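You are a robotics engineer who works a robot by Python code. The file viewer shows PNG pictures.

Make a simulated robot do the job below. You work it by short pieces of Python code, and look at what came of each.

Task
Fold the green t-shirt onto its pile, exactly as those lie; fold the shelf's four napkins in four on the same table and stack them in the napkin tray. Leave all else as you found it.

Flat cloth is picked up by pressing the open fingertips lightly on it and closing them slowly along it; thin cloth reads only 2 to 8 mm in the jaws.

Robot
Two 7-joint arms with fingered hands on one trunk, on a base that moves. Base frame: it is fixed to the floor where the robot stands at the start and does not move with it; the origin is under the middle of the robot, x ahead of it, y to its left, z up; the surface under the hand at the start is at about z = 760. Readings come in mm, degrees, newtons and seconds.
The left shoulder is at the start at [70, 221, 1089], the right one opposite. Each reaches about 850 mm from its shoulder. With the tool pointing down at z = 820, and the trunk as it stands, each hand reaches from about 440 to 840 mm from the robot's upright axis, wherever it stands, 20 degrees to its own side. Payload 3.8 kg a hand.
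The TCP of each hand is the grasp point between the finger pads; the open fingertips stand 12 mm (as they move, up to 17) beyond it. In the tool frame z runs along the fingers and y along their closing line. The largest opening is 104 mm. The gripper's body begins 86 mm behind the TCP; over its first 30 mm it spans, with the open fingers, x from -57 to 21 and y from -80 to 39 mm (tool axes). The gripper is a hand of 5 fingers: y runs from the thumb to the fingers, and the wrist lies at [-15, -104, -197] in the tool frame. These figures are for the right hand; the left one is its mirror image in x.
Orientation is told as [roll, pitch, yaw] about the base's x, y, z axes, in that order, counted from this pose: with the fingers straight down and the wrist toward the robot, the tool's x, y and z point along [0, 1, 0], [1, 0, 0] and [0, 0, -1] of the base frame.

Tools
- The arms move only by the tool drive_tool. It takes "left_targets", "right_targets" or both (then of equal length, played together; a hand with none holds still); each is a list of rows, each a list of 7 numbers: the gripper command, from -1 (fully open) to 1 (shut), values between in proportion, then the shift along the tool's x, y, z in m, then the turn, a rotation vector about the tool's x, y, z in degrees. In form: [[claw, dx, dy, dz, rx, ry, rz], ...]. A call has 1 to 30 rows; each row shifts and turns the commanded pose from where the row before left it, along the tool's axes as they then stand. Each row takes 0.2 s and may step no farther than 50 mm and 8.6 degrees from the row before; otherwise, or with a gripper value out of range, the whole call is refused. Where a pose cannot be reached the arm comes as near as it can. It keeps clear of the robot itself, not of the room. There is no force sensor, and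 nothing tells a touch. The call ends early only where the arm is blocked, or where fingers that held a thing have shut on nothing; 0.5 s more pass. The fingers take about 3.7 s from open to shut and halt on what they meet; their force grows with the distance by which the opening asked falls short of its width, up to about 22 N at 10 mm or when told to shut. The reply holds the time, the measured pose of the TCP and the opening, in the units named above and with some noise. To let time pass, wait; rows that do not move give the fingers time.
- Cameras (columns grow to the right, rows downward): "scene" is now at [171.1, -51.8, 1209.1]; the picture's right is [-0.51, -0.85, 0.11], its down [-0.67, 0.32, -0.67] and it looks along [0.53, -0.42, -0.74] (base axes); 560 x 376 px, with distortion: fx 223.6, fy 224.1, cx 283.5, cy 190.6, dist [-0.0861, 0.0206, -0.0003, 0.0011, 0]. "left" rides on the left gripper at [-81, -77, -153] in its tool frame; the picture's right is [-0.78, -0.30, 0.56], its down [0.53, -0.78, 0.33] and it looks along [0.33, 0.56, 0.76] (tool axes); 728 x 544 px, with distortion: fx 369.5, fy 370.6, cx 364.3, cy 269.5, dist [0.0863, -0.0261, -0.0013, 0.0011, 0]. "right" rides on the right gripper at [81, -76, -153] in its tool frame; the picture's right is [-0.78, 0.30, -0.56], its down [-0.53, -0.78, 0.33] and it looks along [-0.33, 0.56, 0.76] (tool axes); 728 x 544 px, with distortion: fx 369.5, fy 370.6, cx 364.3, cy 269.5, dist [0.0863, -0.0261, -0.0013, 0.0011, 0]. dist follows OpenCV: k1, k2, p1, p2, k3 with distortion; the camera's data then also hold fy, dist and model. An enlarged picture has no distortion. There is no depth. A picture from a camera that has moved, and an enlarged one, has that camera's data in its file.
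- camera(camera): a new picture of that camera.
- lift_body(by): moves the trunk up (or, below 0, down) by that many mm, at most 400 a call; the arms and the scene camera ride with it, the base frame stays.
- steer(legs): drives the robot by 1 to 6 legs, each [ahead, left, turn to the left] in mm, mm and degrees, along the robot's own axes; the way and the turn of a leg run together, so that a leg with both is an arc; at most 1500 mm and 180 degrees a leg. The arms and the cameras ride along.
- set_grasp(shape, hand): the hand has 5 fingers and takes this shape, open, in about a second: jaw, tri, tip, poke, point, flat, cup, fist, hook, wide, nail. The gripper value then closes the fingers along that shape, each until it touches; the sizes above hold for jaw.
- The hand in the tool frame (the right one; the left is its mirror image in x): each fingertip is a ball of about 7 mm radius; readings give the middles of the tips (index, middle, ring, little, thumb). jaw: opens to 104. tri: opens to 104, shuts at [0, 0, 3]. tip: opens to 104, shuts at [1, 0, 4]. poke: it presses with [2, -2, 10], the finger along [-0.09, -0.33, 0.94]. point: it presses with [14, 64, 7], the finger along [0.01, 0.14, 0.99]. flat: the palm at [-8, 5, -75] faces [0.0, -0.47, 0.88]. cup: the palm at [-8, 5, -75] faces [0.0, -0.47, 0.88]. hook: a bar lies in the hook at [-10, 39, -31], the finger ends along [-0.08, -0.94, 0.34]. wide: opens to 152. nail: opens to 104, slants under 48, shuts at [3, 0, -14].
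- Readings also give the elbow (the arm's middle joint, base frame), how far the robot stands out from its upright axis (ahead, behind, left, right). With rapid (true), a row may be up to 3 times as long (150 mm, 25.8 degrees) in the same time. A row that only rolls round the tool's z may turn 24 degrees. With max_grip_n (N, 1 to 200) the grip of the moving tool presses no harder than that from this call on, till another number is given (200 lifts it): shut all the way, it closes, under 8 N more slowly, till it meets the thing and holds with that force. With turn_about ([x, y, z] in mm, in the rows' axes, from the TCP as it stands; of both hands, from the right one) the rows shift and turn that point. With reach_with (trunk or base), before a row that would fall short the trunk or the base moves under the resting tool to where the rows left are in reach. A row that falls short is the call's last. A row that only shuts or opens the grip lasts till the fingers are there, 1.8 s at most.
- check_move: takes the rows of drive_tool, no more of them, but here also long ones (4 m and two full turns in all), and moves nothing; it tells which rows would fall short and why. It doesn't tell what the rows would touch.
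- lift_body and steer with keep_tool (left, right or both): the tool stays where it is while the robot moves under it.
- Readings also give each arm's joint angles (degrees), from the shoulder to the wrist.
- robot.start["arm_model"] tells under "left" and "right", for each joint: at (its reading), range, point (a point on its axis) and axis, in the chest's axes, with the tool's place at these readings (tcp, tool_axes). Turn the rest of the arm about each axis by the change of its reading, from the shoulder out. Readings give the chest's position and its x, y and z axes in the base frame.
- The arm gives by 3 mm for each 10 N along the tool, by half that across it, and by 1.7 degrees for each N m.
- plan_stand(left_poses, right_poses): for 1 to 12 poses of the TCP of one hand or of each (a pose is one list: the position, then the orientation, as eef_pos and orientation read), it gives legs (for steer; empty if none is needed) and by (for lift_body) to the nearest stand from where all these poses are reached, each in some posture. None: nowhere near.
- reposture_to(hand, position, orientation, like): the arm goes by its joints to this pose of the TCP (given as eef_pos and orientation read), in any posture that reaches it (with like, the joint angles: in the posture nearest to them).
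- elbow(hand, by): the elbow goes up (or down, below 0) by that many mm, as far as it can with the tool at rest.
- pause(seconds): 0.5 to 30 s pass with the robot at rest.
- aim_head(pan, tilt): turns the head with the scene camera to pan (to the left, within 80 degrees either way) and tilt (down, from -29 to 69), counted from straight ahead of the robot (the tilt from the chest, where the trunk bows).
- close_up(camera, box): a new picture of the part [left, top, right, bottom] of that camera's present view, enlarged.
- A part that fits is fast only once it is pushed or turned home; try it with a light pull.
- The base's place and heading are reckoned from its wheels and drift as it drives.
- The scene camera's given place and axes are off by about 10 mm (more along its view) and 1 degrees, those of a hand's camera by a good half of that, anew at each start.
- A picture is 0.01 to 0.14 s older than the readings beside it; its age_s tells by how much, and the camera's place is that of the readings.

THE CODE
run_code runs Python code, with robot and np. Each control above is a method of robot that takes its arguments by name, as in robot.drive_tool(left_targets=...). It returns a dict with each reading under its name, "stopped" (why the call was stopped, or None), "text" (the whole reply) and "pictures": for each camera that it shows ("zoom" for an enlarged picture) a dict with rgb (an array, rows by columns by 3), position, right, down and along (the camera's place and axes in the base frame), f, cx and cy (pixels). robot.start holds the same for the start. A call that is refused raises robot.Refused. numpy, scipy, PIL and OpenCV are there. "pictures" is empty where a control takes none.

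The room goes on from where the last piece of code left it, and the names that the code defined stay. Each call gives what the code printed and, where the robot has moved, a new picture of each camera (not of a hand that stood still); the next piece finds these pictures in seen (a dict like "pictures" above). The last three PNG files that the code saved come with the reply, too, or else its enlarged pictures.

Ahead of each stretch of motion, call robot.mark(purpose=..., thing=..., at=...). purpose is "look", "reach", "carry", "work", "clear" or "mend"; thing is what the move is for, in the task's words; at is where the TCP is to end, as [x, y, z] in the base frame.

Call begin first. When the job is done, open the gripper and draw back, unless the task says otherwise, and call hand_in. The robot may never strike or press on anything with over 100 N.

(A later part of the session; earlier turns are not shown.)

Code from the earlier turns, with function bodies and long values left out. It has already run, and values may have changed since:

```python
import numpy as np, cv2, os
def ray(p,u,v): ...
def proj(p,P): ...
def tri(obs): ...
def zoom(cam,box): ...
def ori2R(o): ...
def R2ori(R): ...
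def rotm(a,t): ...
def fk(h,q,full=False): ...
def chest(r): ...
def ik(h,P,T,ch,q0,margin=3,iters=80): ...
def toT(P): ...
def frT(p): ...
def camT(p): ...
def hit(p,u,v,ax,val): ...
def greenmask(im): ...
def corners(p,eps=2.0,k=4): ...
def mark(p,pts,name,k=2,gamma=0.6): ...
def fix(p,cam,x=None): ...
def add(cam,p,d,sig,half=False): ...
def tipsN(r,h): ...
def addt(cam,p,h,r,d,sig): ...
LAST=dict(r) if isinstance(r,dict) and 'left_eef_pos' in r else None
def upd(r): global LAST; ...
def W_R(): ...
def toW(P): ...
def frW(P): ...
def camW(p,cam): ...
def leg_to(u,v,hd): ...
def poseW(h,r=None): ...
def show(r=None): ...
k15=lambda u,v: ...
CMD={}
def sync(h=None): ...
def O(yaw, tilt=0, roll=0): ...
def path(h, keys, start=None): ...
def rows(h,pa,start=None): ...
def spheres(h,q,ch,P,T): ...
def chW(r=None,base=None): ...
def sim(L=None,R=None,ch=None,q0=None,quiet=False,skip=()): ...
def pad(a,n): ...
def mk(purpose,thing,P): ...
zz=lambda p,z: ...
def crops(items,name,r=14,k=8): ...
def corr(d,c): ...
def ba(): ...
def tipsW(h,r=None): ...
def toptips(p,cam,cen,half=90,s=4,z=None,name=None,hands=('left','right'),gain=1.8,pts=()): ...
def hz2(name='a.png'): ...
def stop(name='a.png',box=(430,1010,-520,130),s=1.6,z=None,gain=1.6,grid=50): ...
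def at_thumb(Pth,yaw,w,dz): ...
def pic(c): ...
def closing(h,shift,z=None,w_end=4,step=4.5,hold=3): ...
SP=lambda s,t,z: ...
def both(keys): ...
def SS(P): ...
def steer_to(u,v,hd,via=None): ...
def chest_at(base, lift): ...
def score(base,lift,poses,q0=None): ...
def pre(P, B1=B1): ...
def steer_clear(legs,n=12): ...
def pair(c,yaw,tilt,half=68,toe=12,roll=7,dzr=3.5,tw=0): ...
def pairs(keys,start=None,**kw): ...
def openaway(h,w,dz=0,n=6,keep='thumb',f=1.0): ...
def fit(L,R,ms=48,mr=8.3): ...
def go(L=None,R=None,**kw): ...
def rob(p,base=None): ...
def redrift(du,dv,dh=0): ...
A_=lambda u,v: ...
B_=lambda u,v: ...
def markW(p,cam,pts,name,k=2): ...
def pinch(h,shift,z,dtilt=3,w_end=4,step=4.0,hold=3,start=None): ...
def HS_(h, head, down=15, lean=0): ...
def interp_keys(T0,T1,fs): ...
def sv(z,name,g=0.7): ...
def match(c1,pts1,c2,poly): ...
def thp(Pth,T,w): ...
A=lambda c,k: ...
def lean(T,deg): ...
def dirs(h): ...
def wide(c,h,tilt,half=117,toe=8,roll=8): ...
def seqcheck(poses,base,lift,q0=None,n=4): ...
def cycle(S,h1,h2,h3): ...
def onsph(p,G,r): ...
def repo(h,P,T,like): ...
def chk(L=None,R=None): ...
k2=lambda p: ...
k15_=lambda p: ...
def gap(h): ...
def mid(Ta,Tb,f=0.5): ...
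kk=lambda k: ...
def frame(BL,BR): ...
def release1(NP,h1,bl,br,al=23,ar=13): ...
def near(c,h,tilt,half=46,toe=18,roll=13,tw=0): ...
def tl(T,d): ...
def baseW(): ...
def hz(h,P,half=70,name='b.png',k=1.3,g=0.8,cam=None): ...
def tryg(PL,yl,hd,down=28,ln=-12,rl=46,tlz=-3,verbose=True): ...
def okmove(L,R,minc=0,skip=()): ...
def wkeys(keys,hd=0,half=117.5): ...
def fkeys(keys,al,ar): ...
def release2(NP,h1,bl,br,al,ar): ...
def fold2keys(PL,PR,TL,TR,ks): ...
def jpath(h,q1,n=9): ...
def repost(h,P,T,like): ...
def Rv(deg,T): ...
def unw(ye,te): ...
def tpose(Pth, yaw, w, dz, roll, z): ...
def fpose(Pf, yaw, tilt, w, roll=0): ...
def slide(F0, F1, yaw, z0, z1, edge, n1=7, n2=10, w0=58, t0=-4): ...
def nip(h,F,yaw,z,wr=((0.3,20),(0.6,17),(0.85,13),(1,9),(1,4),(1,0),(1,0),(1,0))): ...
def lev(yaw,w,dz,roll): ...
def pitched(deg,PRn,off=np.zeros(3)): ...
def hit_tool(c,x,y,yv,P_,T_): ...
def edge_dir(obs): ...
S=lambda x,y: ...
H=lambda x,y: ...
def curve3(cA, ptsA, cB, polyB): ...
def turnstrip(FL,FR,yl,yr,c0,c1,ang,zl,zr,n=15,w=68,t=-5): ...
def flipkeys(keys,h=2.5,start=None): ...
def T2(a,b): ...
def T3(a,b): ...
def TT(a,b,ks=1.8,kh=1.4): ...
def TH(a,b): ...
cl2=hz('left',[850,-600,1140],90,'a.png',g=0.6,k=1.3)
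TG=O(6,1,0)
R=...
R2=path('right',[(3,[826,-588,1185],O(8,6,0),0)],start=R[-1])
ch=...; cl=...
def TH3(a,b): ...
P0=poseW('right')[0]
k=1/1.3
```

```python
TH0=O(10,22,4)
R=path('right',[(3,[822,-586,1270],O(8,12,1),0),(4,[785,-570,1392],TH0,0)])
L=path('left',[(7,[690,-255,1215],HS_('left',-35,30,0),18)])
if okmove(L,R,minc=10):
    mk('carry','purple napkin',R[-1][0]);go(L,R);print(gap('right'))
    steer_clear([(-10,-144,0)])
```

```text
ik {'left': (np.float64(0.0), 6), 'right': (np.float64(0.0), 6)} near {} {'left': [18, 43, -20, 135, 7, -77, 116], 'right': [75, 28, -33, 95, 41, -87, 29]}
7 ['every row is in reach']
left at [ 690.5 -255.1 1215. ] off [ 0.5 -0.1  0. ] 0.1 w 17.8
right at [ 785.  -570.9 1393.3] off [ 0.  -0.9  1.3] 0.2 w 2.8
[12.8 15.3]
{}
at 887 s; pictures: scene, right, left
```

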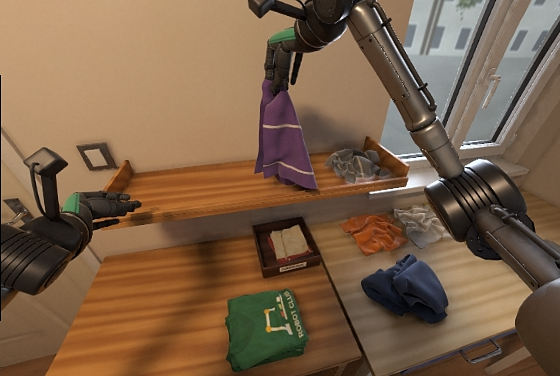

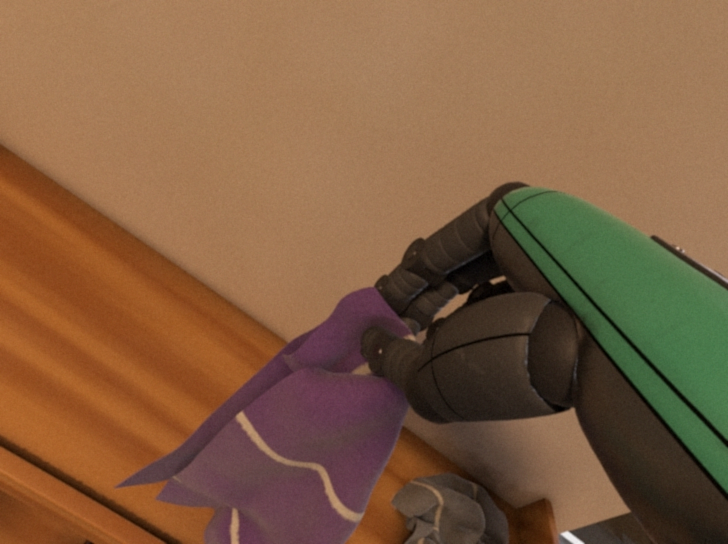

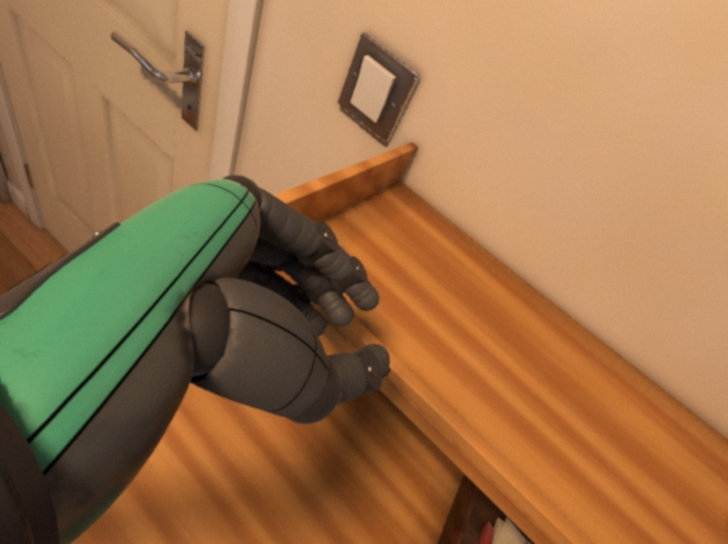

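```python
mk('carry','purple napkin',[590,-280,1172]);steer_to(-10,-144,0)
upd(robot.lift_body(by=-220));sync();CMD['right'][2]=0
upd(robot.aim_head(pan=-3,tilt=36))
print(poseW('right')[0],poseW('left')[0],gap('right'))
cs=hz('right',poseW('right')[0]-[0,0,170],125,'a.png',g=0.6,cam='scene',k=2)
```

```text
base [ -11.7 -144.4   -0.5] {'left': [0.1, 0.1, -0.3], 'right': [0.3, -0.8, 0.2]}
[ 584.81839643 -286.47998086 1173.        ] [505.79040147  33.23505791 980.        ] [12.8 15.3]
at 895 s; pictures: scene, right, left, a.png
```

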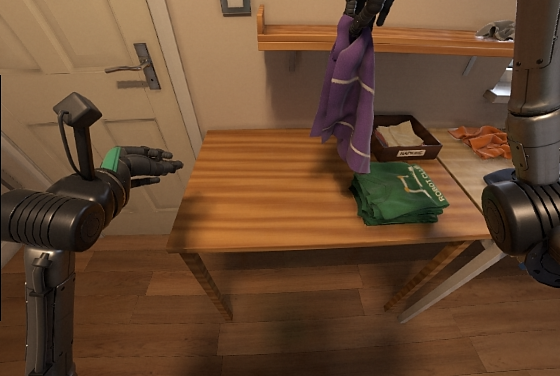

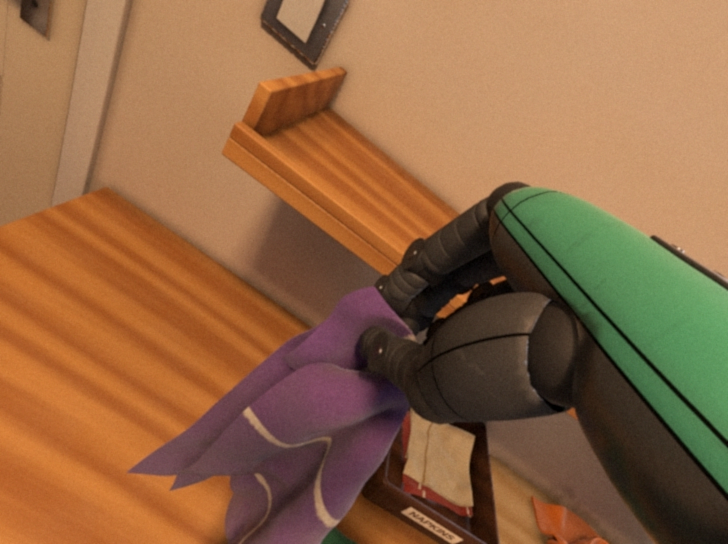

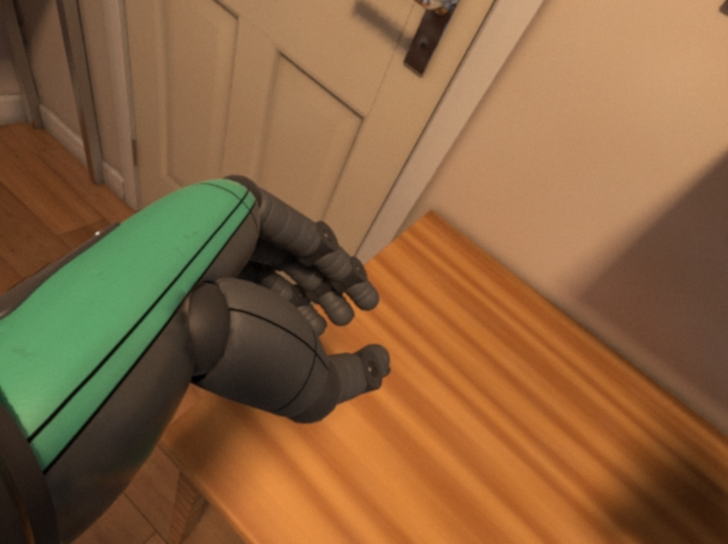

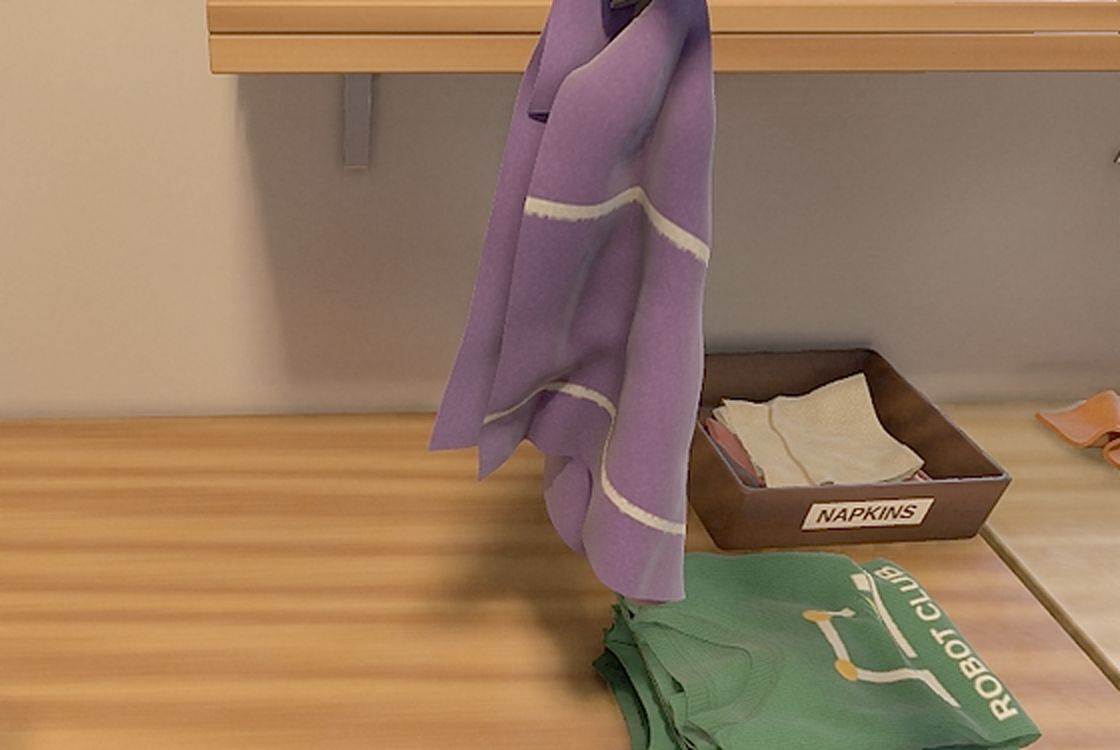

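```python
P0=poseW('right')[0]
cs=hz('right',P0+[0,55,-225],55,'a.png',g=0.55,cam='scene',k=2);ch=hz('right',P0+[0,55,-225],130,'b.png',g=0.5,k=1.3)
cR=camW(pic('right'),'right');cS=camW(pic('scene'),'scene')
print(tri([(cR,129,471),(cS,310,137)]),tri([(cR,170,489),(cS,322,142)]))
```

```text
(array([ 563.7, -229.2,  987.4]), [0.8, 0.8]) (array([ 572.8, -258.2,  968.7]), [0.5, 0.5])
at 895 s; pictures: a.png, b.png
```

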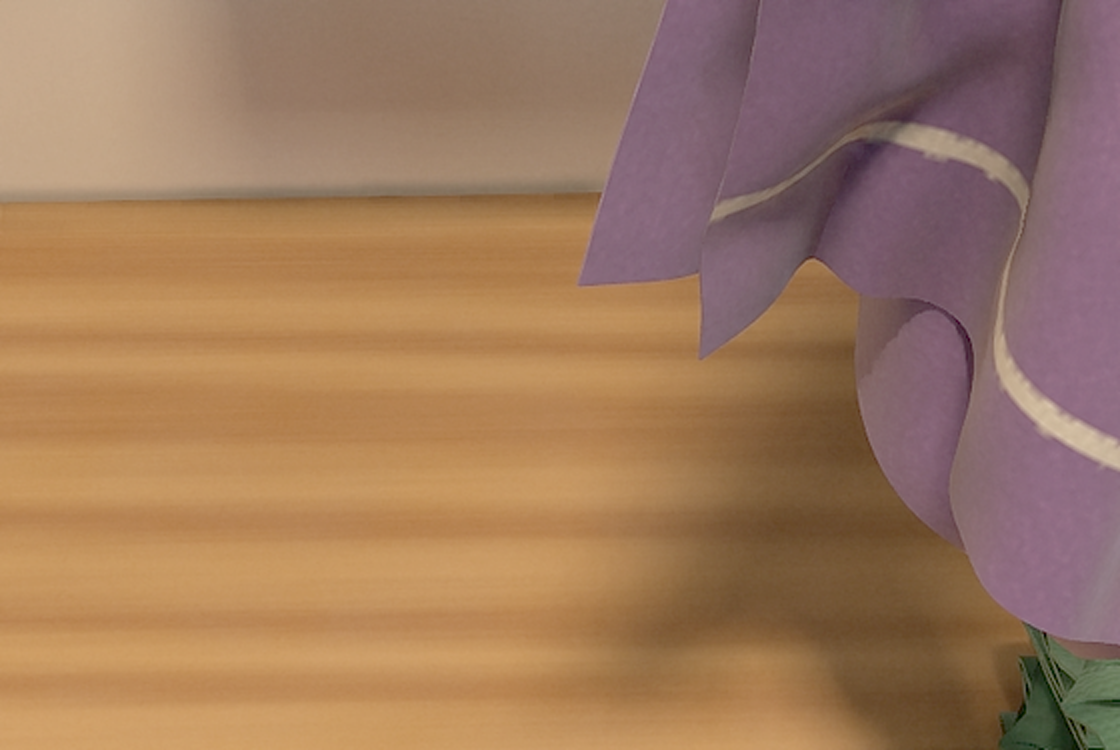

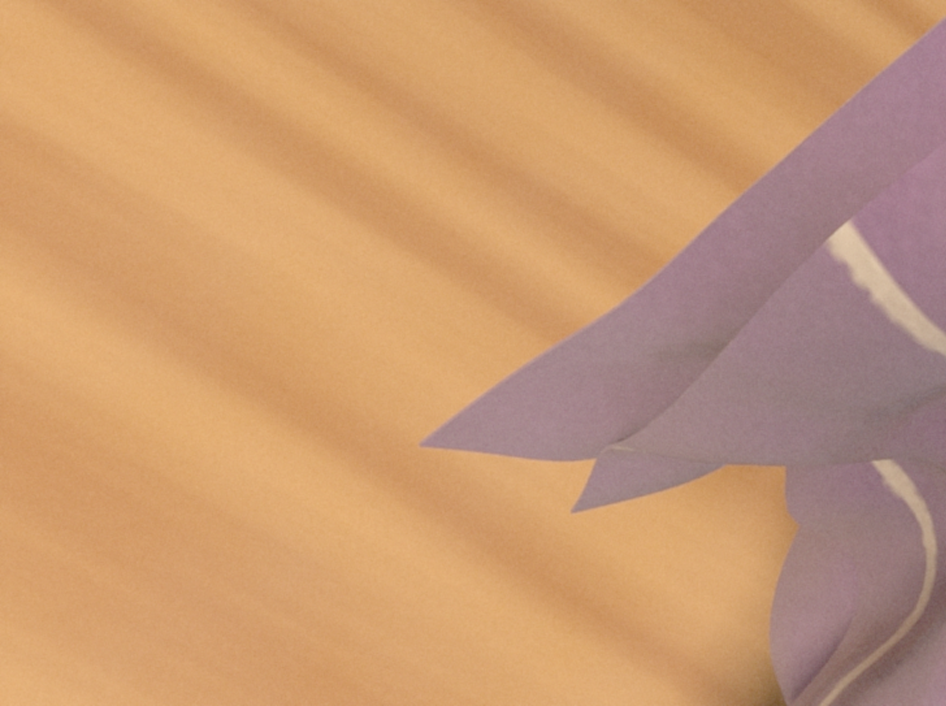

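```python
B,e=tri([(cs,*S(580,285)),(ch,*H(420,444))]) if False else tri([(cs,580/2,285/2),(ch,420/1.3,444/1.3)])
s2=lambda x,y:(x/2,y/2);h13=lambda x,y:(x/1.3,y/1.3)
up,sv=edge_dir([(cs,s2(580,285),s2(620,150)),(ch,h13(420,444),h13(560,340))]);lo,sv2=edge_dir([(cs,s2(580,285),s2(698,273)),(ch,h13(420,444),h13(595,460))])
print(B,e,up,sv,lo,sv2,np.degrees(np.arccos(up@lo)));n=np.cross(up,lo);n/=np.linalg.norm(n);print('n',n.round(2),'head',np.degrees(np.arctan2(lo[1],lo[0])))
print('lower edge',curve3(cs,np.array([(620,285),(660,281),(697,273)])/2,ch,np.array([(420,444),(500,455),(595,461),(700,462)])/1.3))
print('up edge',curve3(cs,np.array([(600,210),(620,140),(660,15)])/2,ch,np.array([(420,444),(520,370),(650,280),(740,195),(945,18)])/1.3))
print('C',tri([(cs,*s2(701,359)),(ch,*h13(571,513))]),tri([(cs,*s2(711,213)),(ch,*h13(615,445))]))
```

```text
[ 562.4 -228.2  988.2] [0.4, 0.4] [ 0.3  -0.24  0.92] [1.41 0.03] [ 0.44 -0.87 -0.21] [1.33 0.47] 81.51213143753289
n [ 0.87  0.48 -0.16] head -63.17212598968548
lower edge [([567.0, -238.0, 985.0], 0.1), ([572.0, -247.0, 982.0], 0.0), ([576.0, -256.0, 981.0], 0.0)]
up edge [([574.0, -233.0, 998.0], 0.0), ([574.0, -236.0, 1013.0], 0.0), ([579.0, -242.0, 1036.0], 0.0)]
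C (array([ 574.5, -258.7,  961.6]), [0.1, 0.1]) (array([ 574.2, -256.1,  996.6]), [0.0, 0.0])
at 895 s; pictures: none, as the robot has not moved
```

```python
TG=HS_('left',-62,15,0);G=B+15*up+14*lo
Pp=G-TG[:,2]*50
L=path('left',[(4,[525,-95,1000],HS_('left',-48,22,0),18),(4,Pp,TG,18)])
if okmove(L,None,minc=10):
    mk('reach','purple napkin',G);go(L,None)
    cl=hz('left',B+[5,-5,10],120,'a.png',g=0.55,k=1.3);ch=hz('right',B+[0,10,0],110,'b.png',g=0.5,k=1.3);cs=hz('right',B+[0,5,0],45,'c.png',g=0.55,cam='scene',k=2)
    print(proj(cl,[B,G])*1.3,proj(ch,[B,G])*1.3)
```

```text
ik {'left': (np.float64(7.4), 0), 'right': (0, 0)} near {} {'left': [28, 3, -29, 122, -2, -58, 93], 'right': [80, 23, -23, 105, 35, -100, 27]}
8 ['every row is in reach']
left at [ 552.5 -201.1 1009.7] off [ 2.1  0.3 -2.3] 0.4 w 17.8
[[407.09761231 402.25018532]
 [541.32911891 360.79144511]] [[528.32666335 404.49875573]
 [688.92229565 364.77659277]]
at 898 s; pictures: scene, left, a.png, b.png, c.png
```

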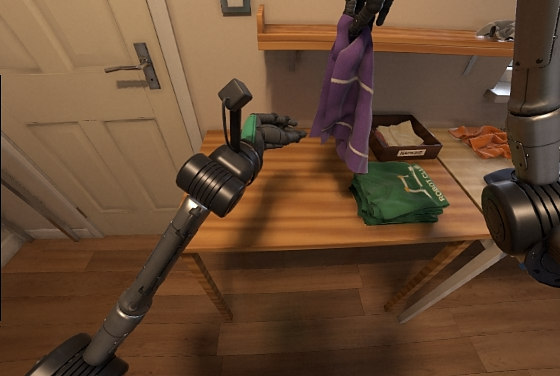

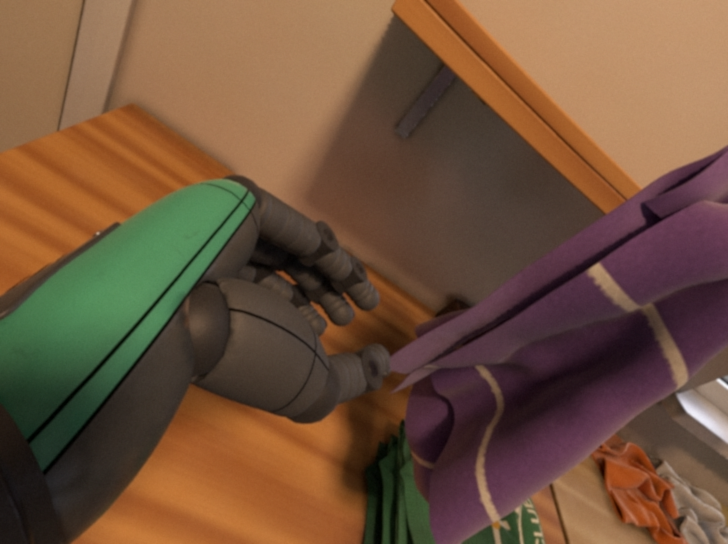

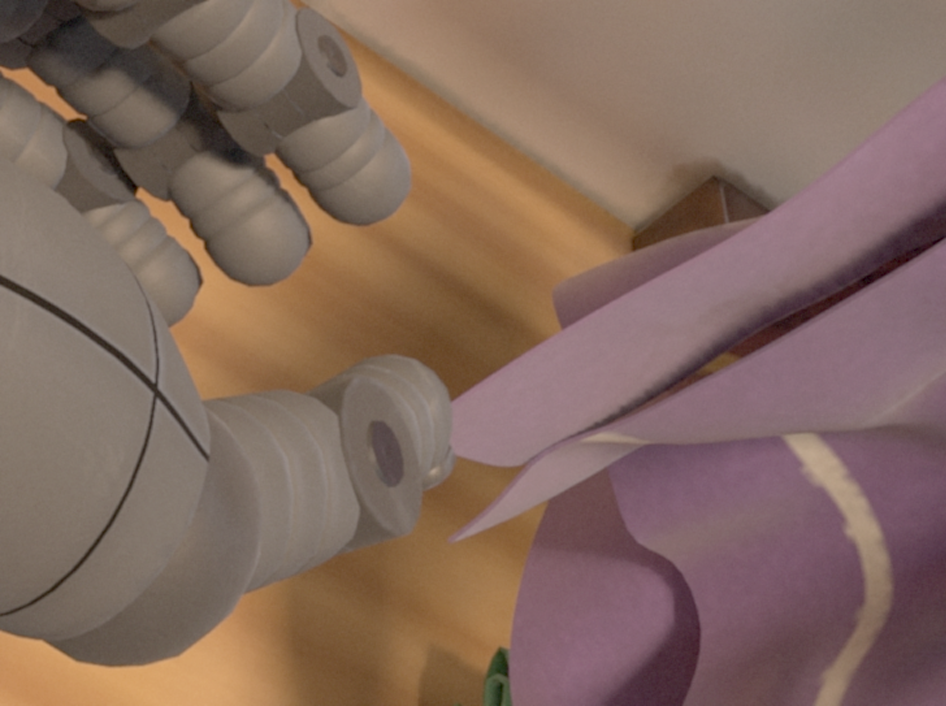

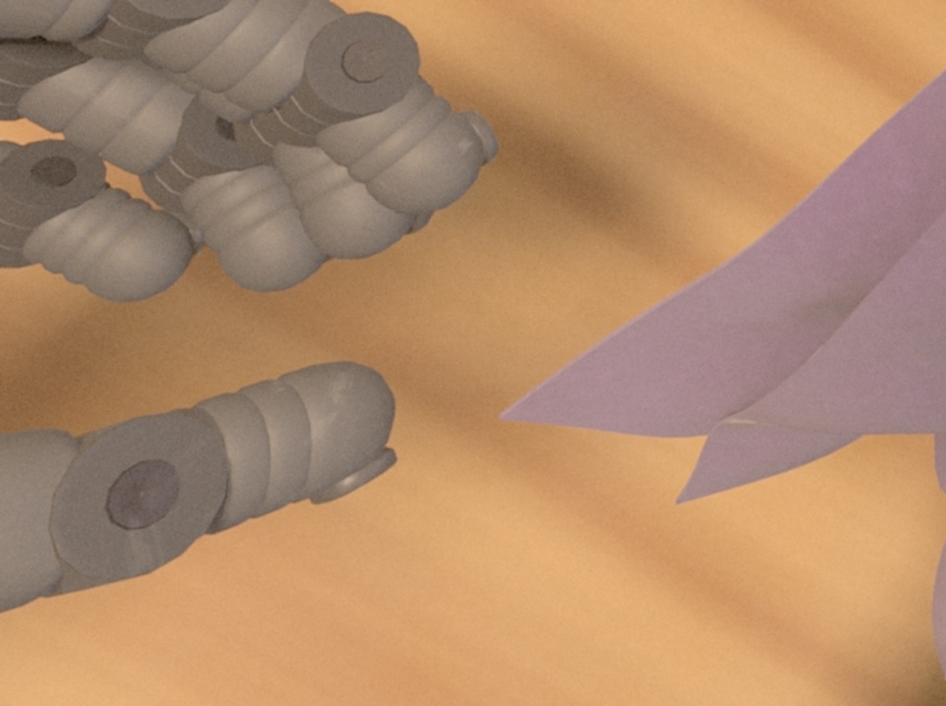

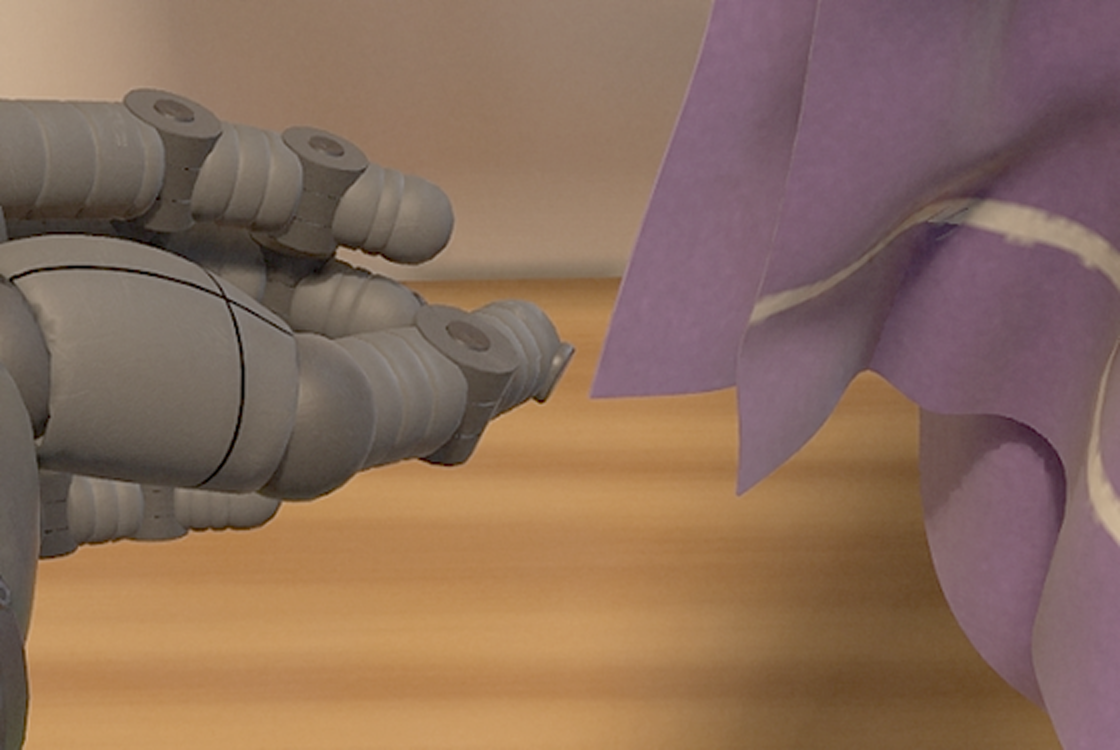

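```python
def SR(a,b): return tri([(cs,*s2(*a)),(ch,*h13(*b))])
th_,e1_=SR((520,340),(345,410));ix_,e2_=SR((412,220),(428,160));B2,e3_=SR((590,398),(499,416));tp=tipsW('left')
print(th_-tp[4],e1_,ix_-tp[0],e2_,B2,e3_)
off=((th_-tp[4])+(ix_-tp[0]))/2;Bc=B2-off;print('corner in left frame',Bc)
Cc=SR((738,495),(677,503))[0]-off;Cs=SR((750,315),(718,423))[0]-off;print(Cc,Cs,proj(cl,[Bc,Cc,Cs])*1.3)
print(tri([(cl,*h13(450,543)),(ch,*h13(677,503))]),tri([(cl,*h13(585,438)),(ch,*h13(718,423))]))
```

```text
[ 5.07543827  0.91372576 -0.64326742] [0.9, 0.9] [ 3.76210638  1.49546069 -0.46433092] [0.6, 0.6] [ 559.  -226.2  989. ] [0.4, 0.4]
corner in left frame [ 554.58122767 -227.40459322  989.55379917]
[ 565.78122767 -257.70459322  962.25379917] [ 564.28122767 -254.20459322  998.25379917] [[404.91979589 439.28694533]
 [449.39469284 549.49728647]
 [590.43460824 442.90011753]]
(array([ 568.7, -257.3,  962.1]), [1.5, 1.5]) (array([ 567.6, -253.6,  997.2]), [1.7, 1.7])
at 898 s; pictures: none, as the robot has not moved
```

```python
TG=HS_('left',-62,15,-6);Th=Bc+15.5*up+15*lo-9*n
L=path('left',[(2,thp(Th-TG[:,2]*22-2.5*n,TG,18),TG,18),(3,thp(Th-1.0*n,TG,18),TG,18)])
L+=[[thp(Th+f*n,TG,w),TG,w] for f,w in [(-0.5,14),(0,9),(0.5,4),(1,0),(1,0),(1,0)]]
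if okmove(L,None,minc=10):
    go(L,None,max_grip_n=18);print(gap('left'),LAST['left_fingertips'])
    cl=hz('left',poseW('left')[0],90,'a.png',g=0.55,k=1.3);ch=hz('right',poseW('left')[0],80,'b.png',g=0.5,k=1.3);cs=hz('right',poseW('left')[0],30,'c.png',g=0.55,cam='scene',k=1.6)
```

```text
ik {'left': (np.float64(0.2), 2), 'right': (0, 0)} near {} {'left': [38, 5, -39, 114, -5, -62, 111], 'right': [80, 23, -23, 105, 35, -100, 27]}
11 ['every row is in reach']
left at [ 565.7 -241.9  999.5] off [ 1.6 -0.2 -2.4] 0.1 w 0.0
[12.6 12.2] [[-6.4, 3.9, 4.6], [10.7, 1.6, 3.6], [27.3, -1.4, 0.0], [41.5, 1.6, -12.3], [1.3, -6.1, 4.4]]
at 902 s; pictures: scene, left, a.png, b.png, c.png
```

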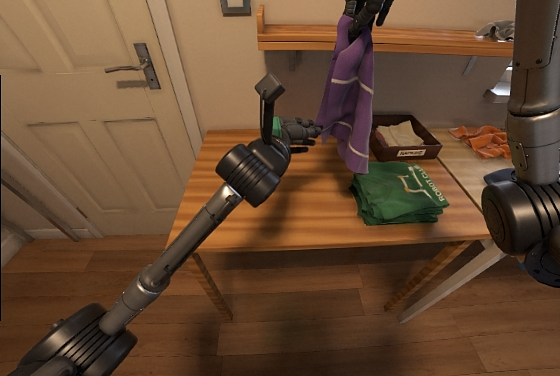

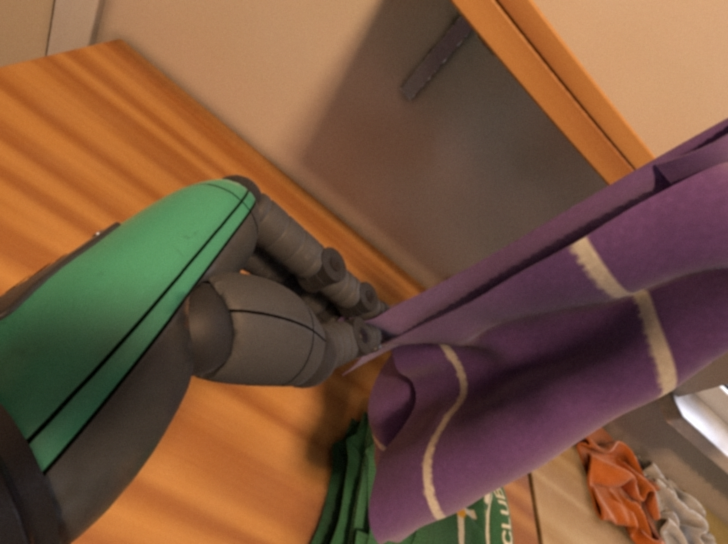

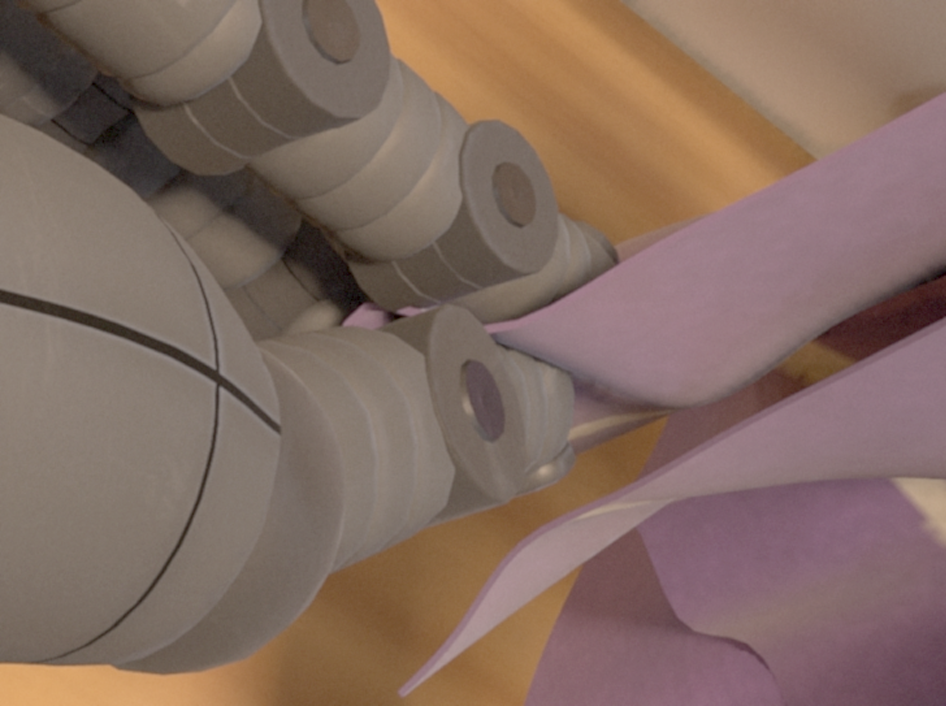

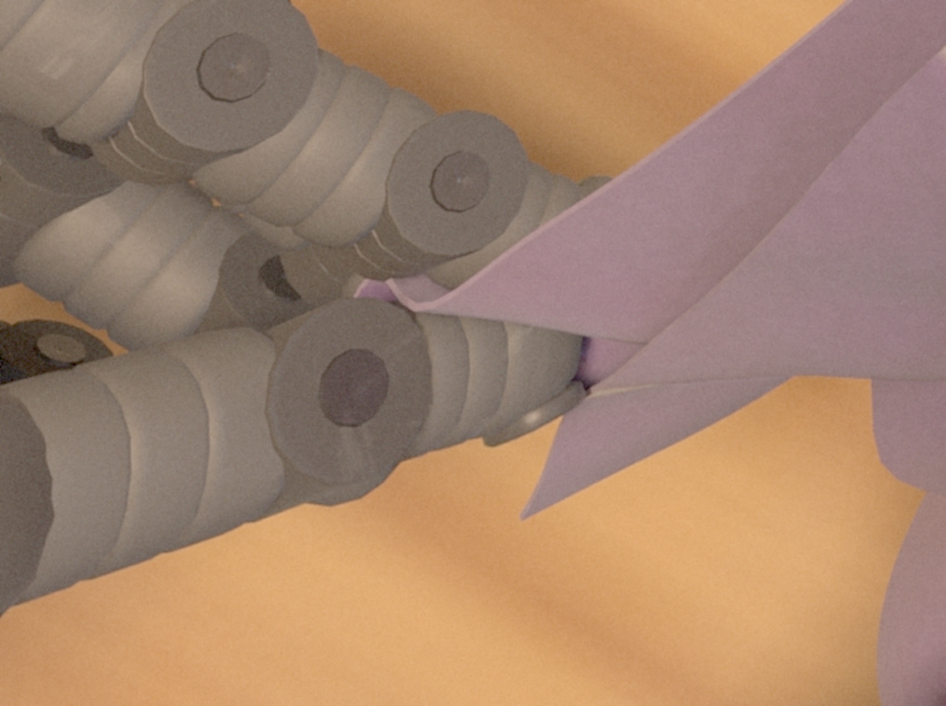

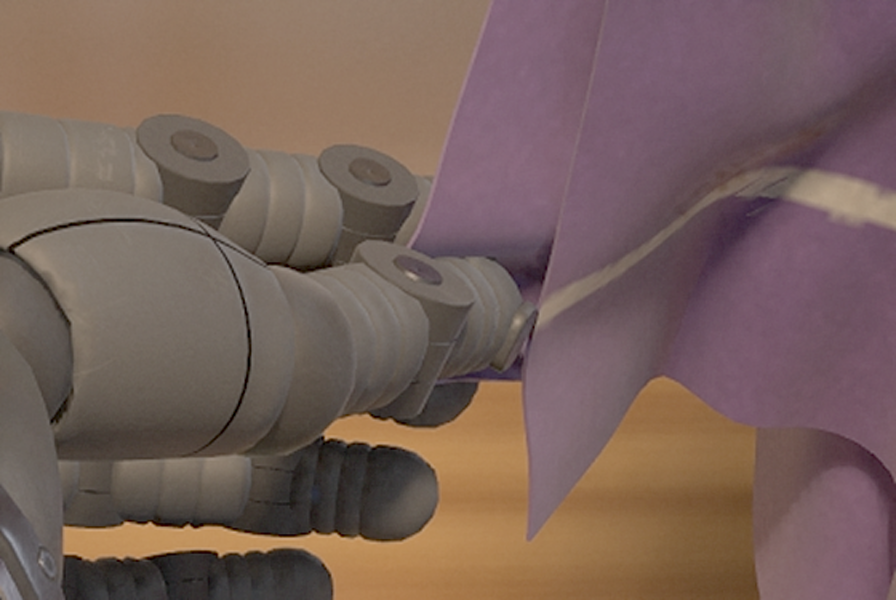

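```python
TLh=O(-14,25,-4)
L=path('left',[(3,[570,-195,1050],mid(CMD['left'][1],TLh,0.35),0),(4,[580,-125,1135],mid(CMD['left'][1],TLh,0.85),0),(4,[588,-112,1165],TLh,0),(1,[590,-110,1168],TLh,0)])
R=path('right',[(3,[582,-298,1140],O(16,24,8),0),(4,[578,-290,1085],O(24,28,14),0),(4,[576,-292,1078],O(26,28,16),22),(3,[560,-335,1040],mid(O(26,28,16),HS_('right',55,20),0.3),22),(7,[525,-250,925],HS_('right',55,20),18)])
print([round(np.linalg.norm(a[0]-b[0])) for a,b in zip(L,R)])
print(okmove(L,R,minc=10))
```

```text
[162, 148, 137, 133, 140, 157, 172, 181, 188, 194, 200, 218]
ik {'left': (np.float64(0.2), 15), 'right': (np.float64(0.3), 1)} near {} {'left': [92, 28, -46, 103, 44, -85, 43], 'right': [3, -9, -1, 132, 16, -54, 54]}
28 ['every row is in reach']
True
at 902 s; pictures: scene
```

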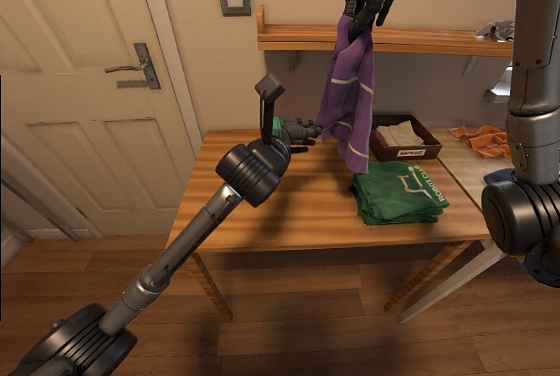

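```python
L=path('left',[(3,[570,-195,1050],mid(CMD['left'][1],TLh,0.35),0),(4,[580,-130,1132],mid(CMD['left'][1],TLh,0.85),0),(4,[586,-122,1155],TLh,0),(3,[590,-112,1168],TLh,0)])
R=path('right',[(3,[582,-296,1140],O(16,24,8),0),(4,[578,-282,1088],O(24,28,14),0),(4,[576,-278,1082],O(26,28,16),22),(3,[555,-325,1045],mid(O(26,28,16),HS_('right',55,20),0.3),22),(7,[525,-255,930],HS_('right',55,20),18)])
print([round(np.linalg.norm(a[0]-b[0])) for a,b in zip(L,R)])
if okmove(L,R,minc=10):
    mk('carry','purple napkin',L[-1][0]);go(L,R);print(gap('left'),LAST['right_joint angles'])
    cs=hz('right',poseW('left')[0]-[0,0,200],125,'a.png',g=0.6,cam='scene',k=2)
```

```text
[162, 147, 136, 130, 134, 148, 158, 162, 165, 168, 173, 192, 224, 248]
ik {'left': (np.float64(0.2), 14), 'right': (np.float64(0.3), 1)} near {} {'left': [92, 28, -47, 103, 44, -85, 43], 'right': [4, -8, -1, 132, 17, -55, 55]}
28 ['every row is in reach']
left at [ 591.5 -112.1 1165.6] off [ 1.5 -0.1 -2.4] 0.2 w 0.0
right at [ 525.9 -253.2  927.6] off [ 0.9  1.8 -2.4] 0.5 w 18.6
[13.3 12.3] [4.8, 7.1, -6.0, 131.6, 14.9, -50.8, 72.0]
at 908 s; pictures: scene, right, left, a.png
```

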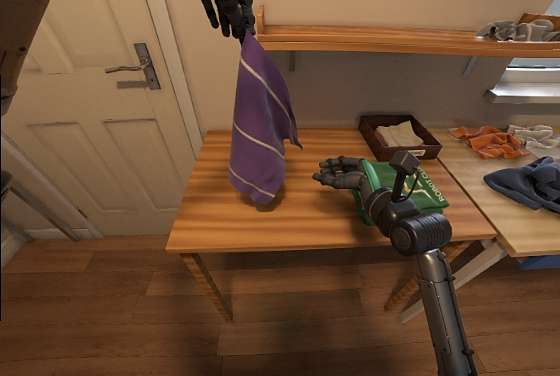

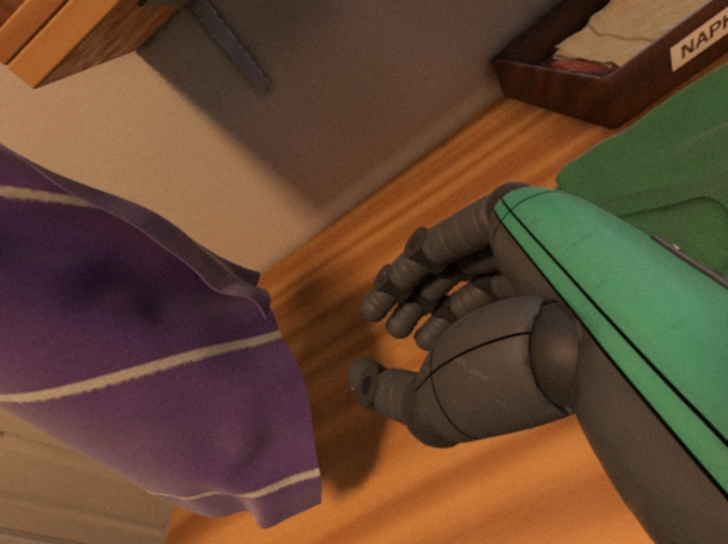

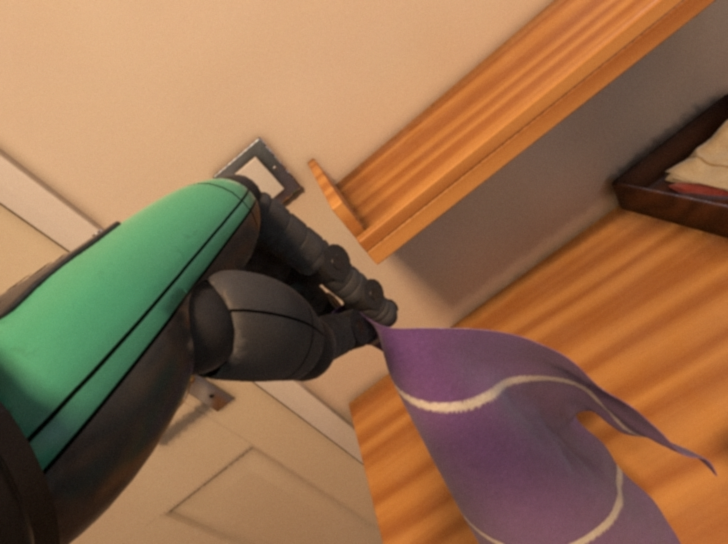

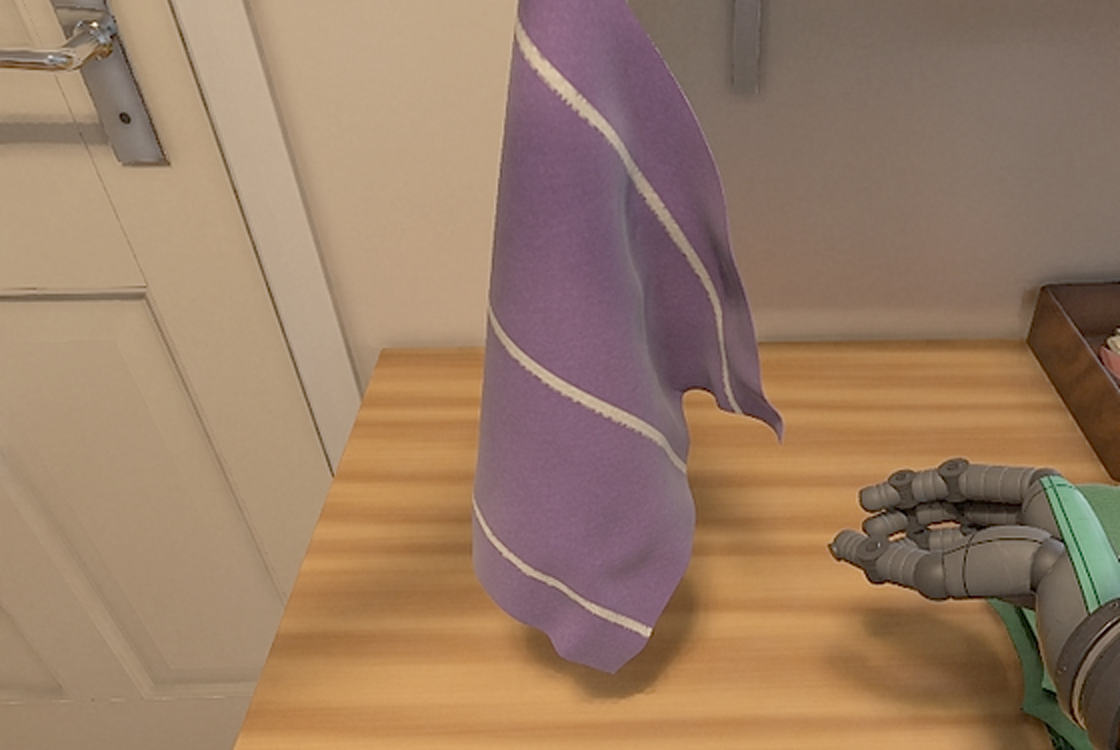

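```python
import time
def still(cam='scene',n=4):
    a=pic(cam)['rgb'].astype(float)
    for i in range(n):
        time.sleep(0.6);b=pic(cam)['rgb'].astype(float);d=(np.abs(a-b).max(2)>45).sum();print(d,end=' ');a=b
still()
cR=camW(pic('right'),'right');cS=camW(pic('scene'),'scene');cL=camW(pic('left'),'left')
A0=tri([(cR,268,317),(cS,302,150),(cL,716,475)]);print(A0)
A0=A0[0]
cs=hz('right',A0+[0,15,10],40,'a.png',g=0.55,cam='scene',k=2);ch=hz('right',A0+[0,15,10],110,'b.png',g=0.5,k=1.3);cl=hz('left',A0+[0,15,10],100,'c.png',g=0.5,k=1.3)
```

```text
111 33 0 0 (array([ 548.1, -214.8,  962.8]), [2.6, 3.6, 2.1])
at 914 s; pictures: a.png, b.png, c.png
```

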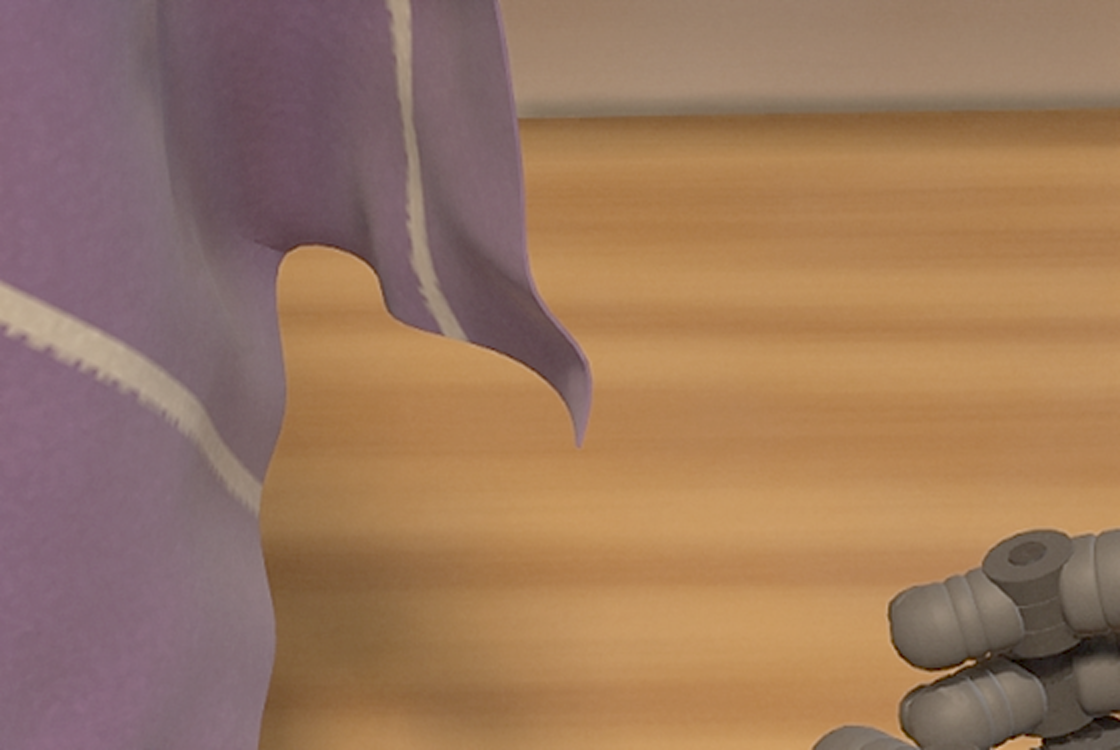

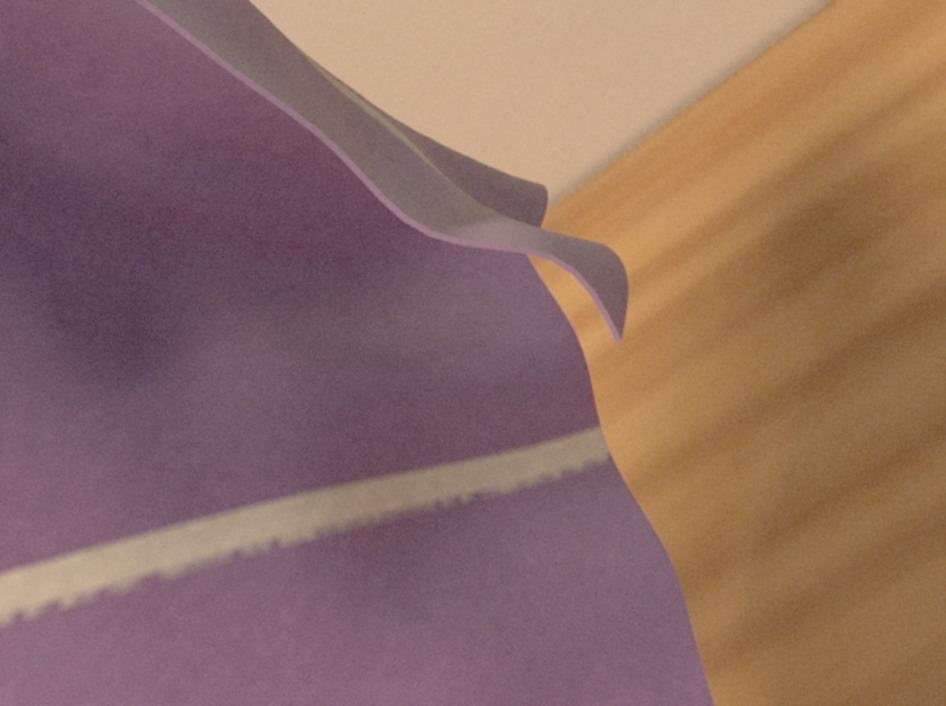

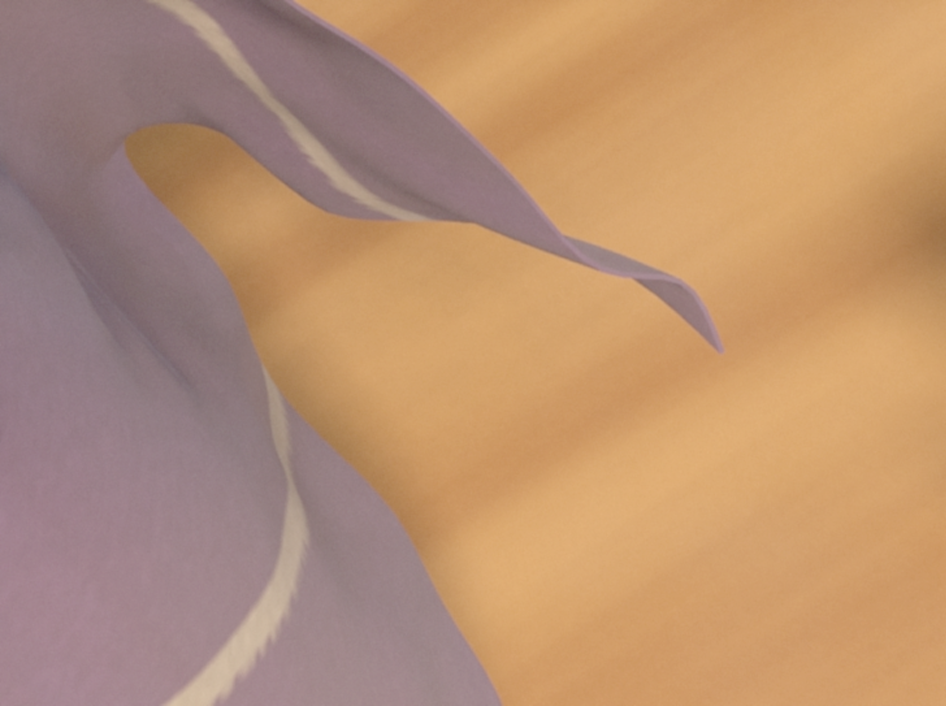

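```python
print(tri([(cs,*s2(580,447)),(ch,*h13(619,342)),(cl,*h13(722,353))]),tri([(ch,*h13(619,342)),(cl,*h13(722,353))]))
upS=np.array([(580,447),(591,400),(586,358),(555,320),(529,280),(523,200),(517,100),(498,0)])/2
loS=np.array([(580,447),(570,405),(545,373),(500,350),(460,339),(420,328),(387,310),(375,268)])/2
upR=np.array([(619,342),(597,300),(565,266),(520,251),(440,238),(385,203),(320,135),(230,68),(138,0)])/1.3
loR=np.array([(619,342),(627,300),(622,260),(595,240),(545,229),(548,200),(540,184)])/1.3
upL=np.array([(722,353),(705,315),(683,283),(630,276),(580,260),(545,220),(490,155),(400,75),(300,0)])/1.3
loL=np.array([(722,353),(680,315),(635,280),(560,250),(475,222),(410,220),(330,212),(240,145)])/1.3
print('up (R,L)',curve3(ch,upR[1:7],cl,upL));print('up (R,S)',curve3(ch,upR[1:7],cs,upS))
print('lo (S,L)',curve3(cs,loS[1:7],cl,loL));print('lo (R,S)',curve3(ch,loR[1:5],cs,loS))
print('stripe',tri([(cs,*s2(456,338)),(cl,*h13(412,219))]))
print('index',tri([(cs,*s2(928,628)),(cR,375,309)]),tipsW('right')[0])
```

```text
(array([ 559.4, -204.7,  954.6]), [0.6, 1.1, 0.7]) (array([ 559.2, -205.1,  955. ]), [0.8, 0.8])
up (R,L) [([563.0, -206.0, 960.0], 0.0), ([576.0, -200.0, 960.0], 0.0), ([574.0, -199.0, 966.0], 0.0), ([568.0, -197.0, 976.0], 0.0), ([569.0, -196.0, 984.0], 0.0), ([573.0, -195.0, 994.0], 0.1)]
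up (R,S) [([564.0, -206.0, 960.0], 0.0), ([566.0, -205.0, 964.0], 0.1), ([568.0, -202.0, 969.0], 0.0), ([568.0, -197.0, 977.0], 0.1), ([570.0, -196.0, 984.0], 0.0), ([574.0, -195.0, 994.0], 0.1)]
lo (S,L) [([573.0, -204.0, 953.0], 0.0), ([578.0, -200.0, 955.0], 0.0), ([590.0, -194.0, 951.0], 0.0), ([596.0, -189.0, 950.0], 0.1), ([603.0, -183.0, 947.0], 0.1), ([628.0, -179.0, 934.0], 0.0)]
lo (R,S) [([571.0, -204.0, 953.0], 0.0), ([583.0, -201.0, 951.0], 0.0), ([613.0, -184.0, 940.0], 0.0), ([618.0, -177.0, 944.0], 0.1)]
stripe (array([ 596.2, -188.2,  949.7]), [0.3, 0.3])
index (array([ 544.9, -258.7,  929.1]), [0.3, 0.3]) [ 542.36340517 -257.86350266  932.20942779]
at 914 s; pictures: none, as the robot has not moved
```

```python
TG=HS_('right',22,14,-12);G=np.array([580,-198.5,965.]);Pp=G-TG[:,2]*52
R=path('right',[(3,[520,-238,958],mid(CMD['right'][1],TG,0.6),19),(3,Pp,TG,20)])
if okmove(None,R,minc=10):
    mk('reach','purple napkin',G);go(None,R)
    cs=hz('right',G+[-25,-5,0],36,'a.png',g=0.55,cam='scene',k=2);ch=hz('right',G+[-20,-5,0],110,'b.png',g=0.5,k=1.3);cl=hz('left',G+[-20,-5,0],100,'c.png',g=0.5,k=1.3)
    print(LAST['right_joint angles'])
```

```text
ik {'left': (0, 0), 'right': (np.float64(0.1), 0)} near {} {'left': [92, 27, -46, 103, 43, -85, 43], 'right': [-1, -20, -26, 127, -62, -42, 101]}
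6 ['every row is in reach']
right at [ 534.3 -215.9  975.5] off [ 1.1  1.5 -2.1] 0.2 w 20.4
[7.4, -5.1, -30.9, 126.7, -58.7, -55.1, 111.1]
at 916 s; pictures: scene, right, a.png, b.png, c.png
```

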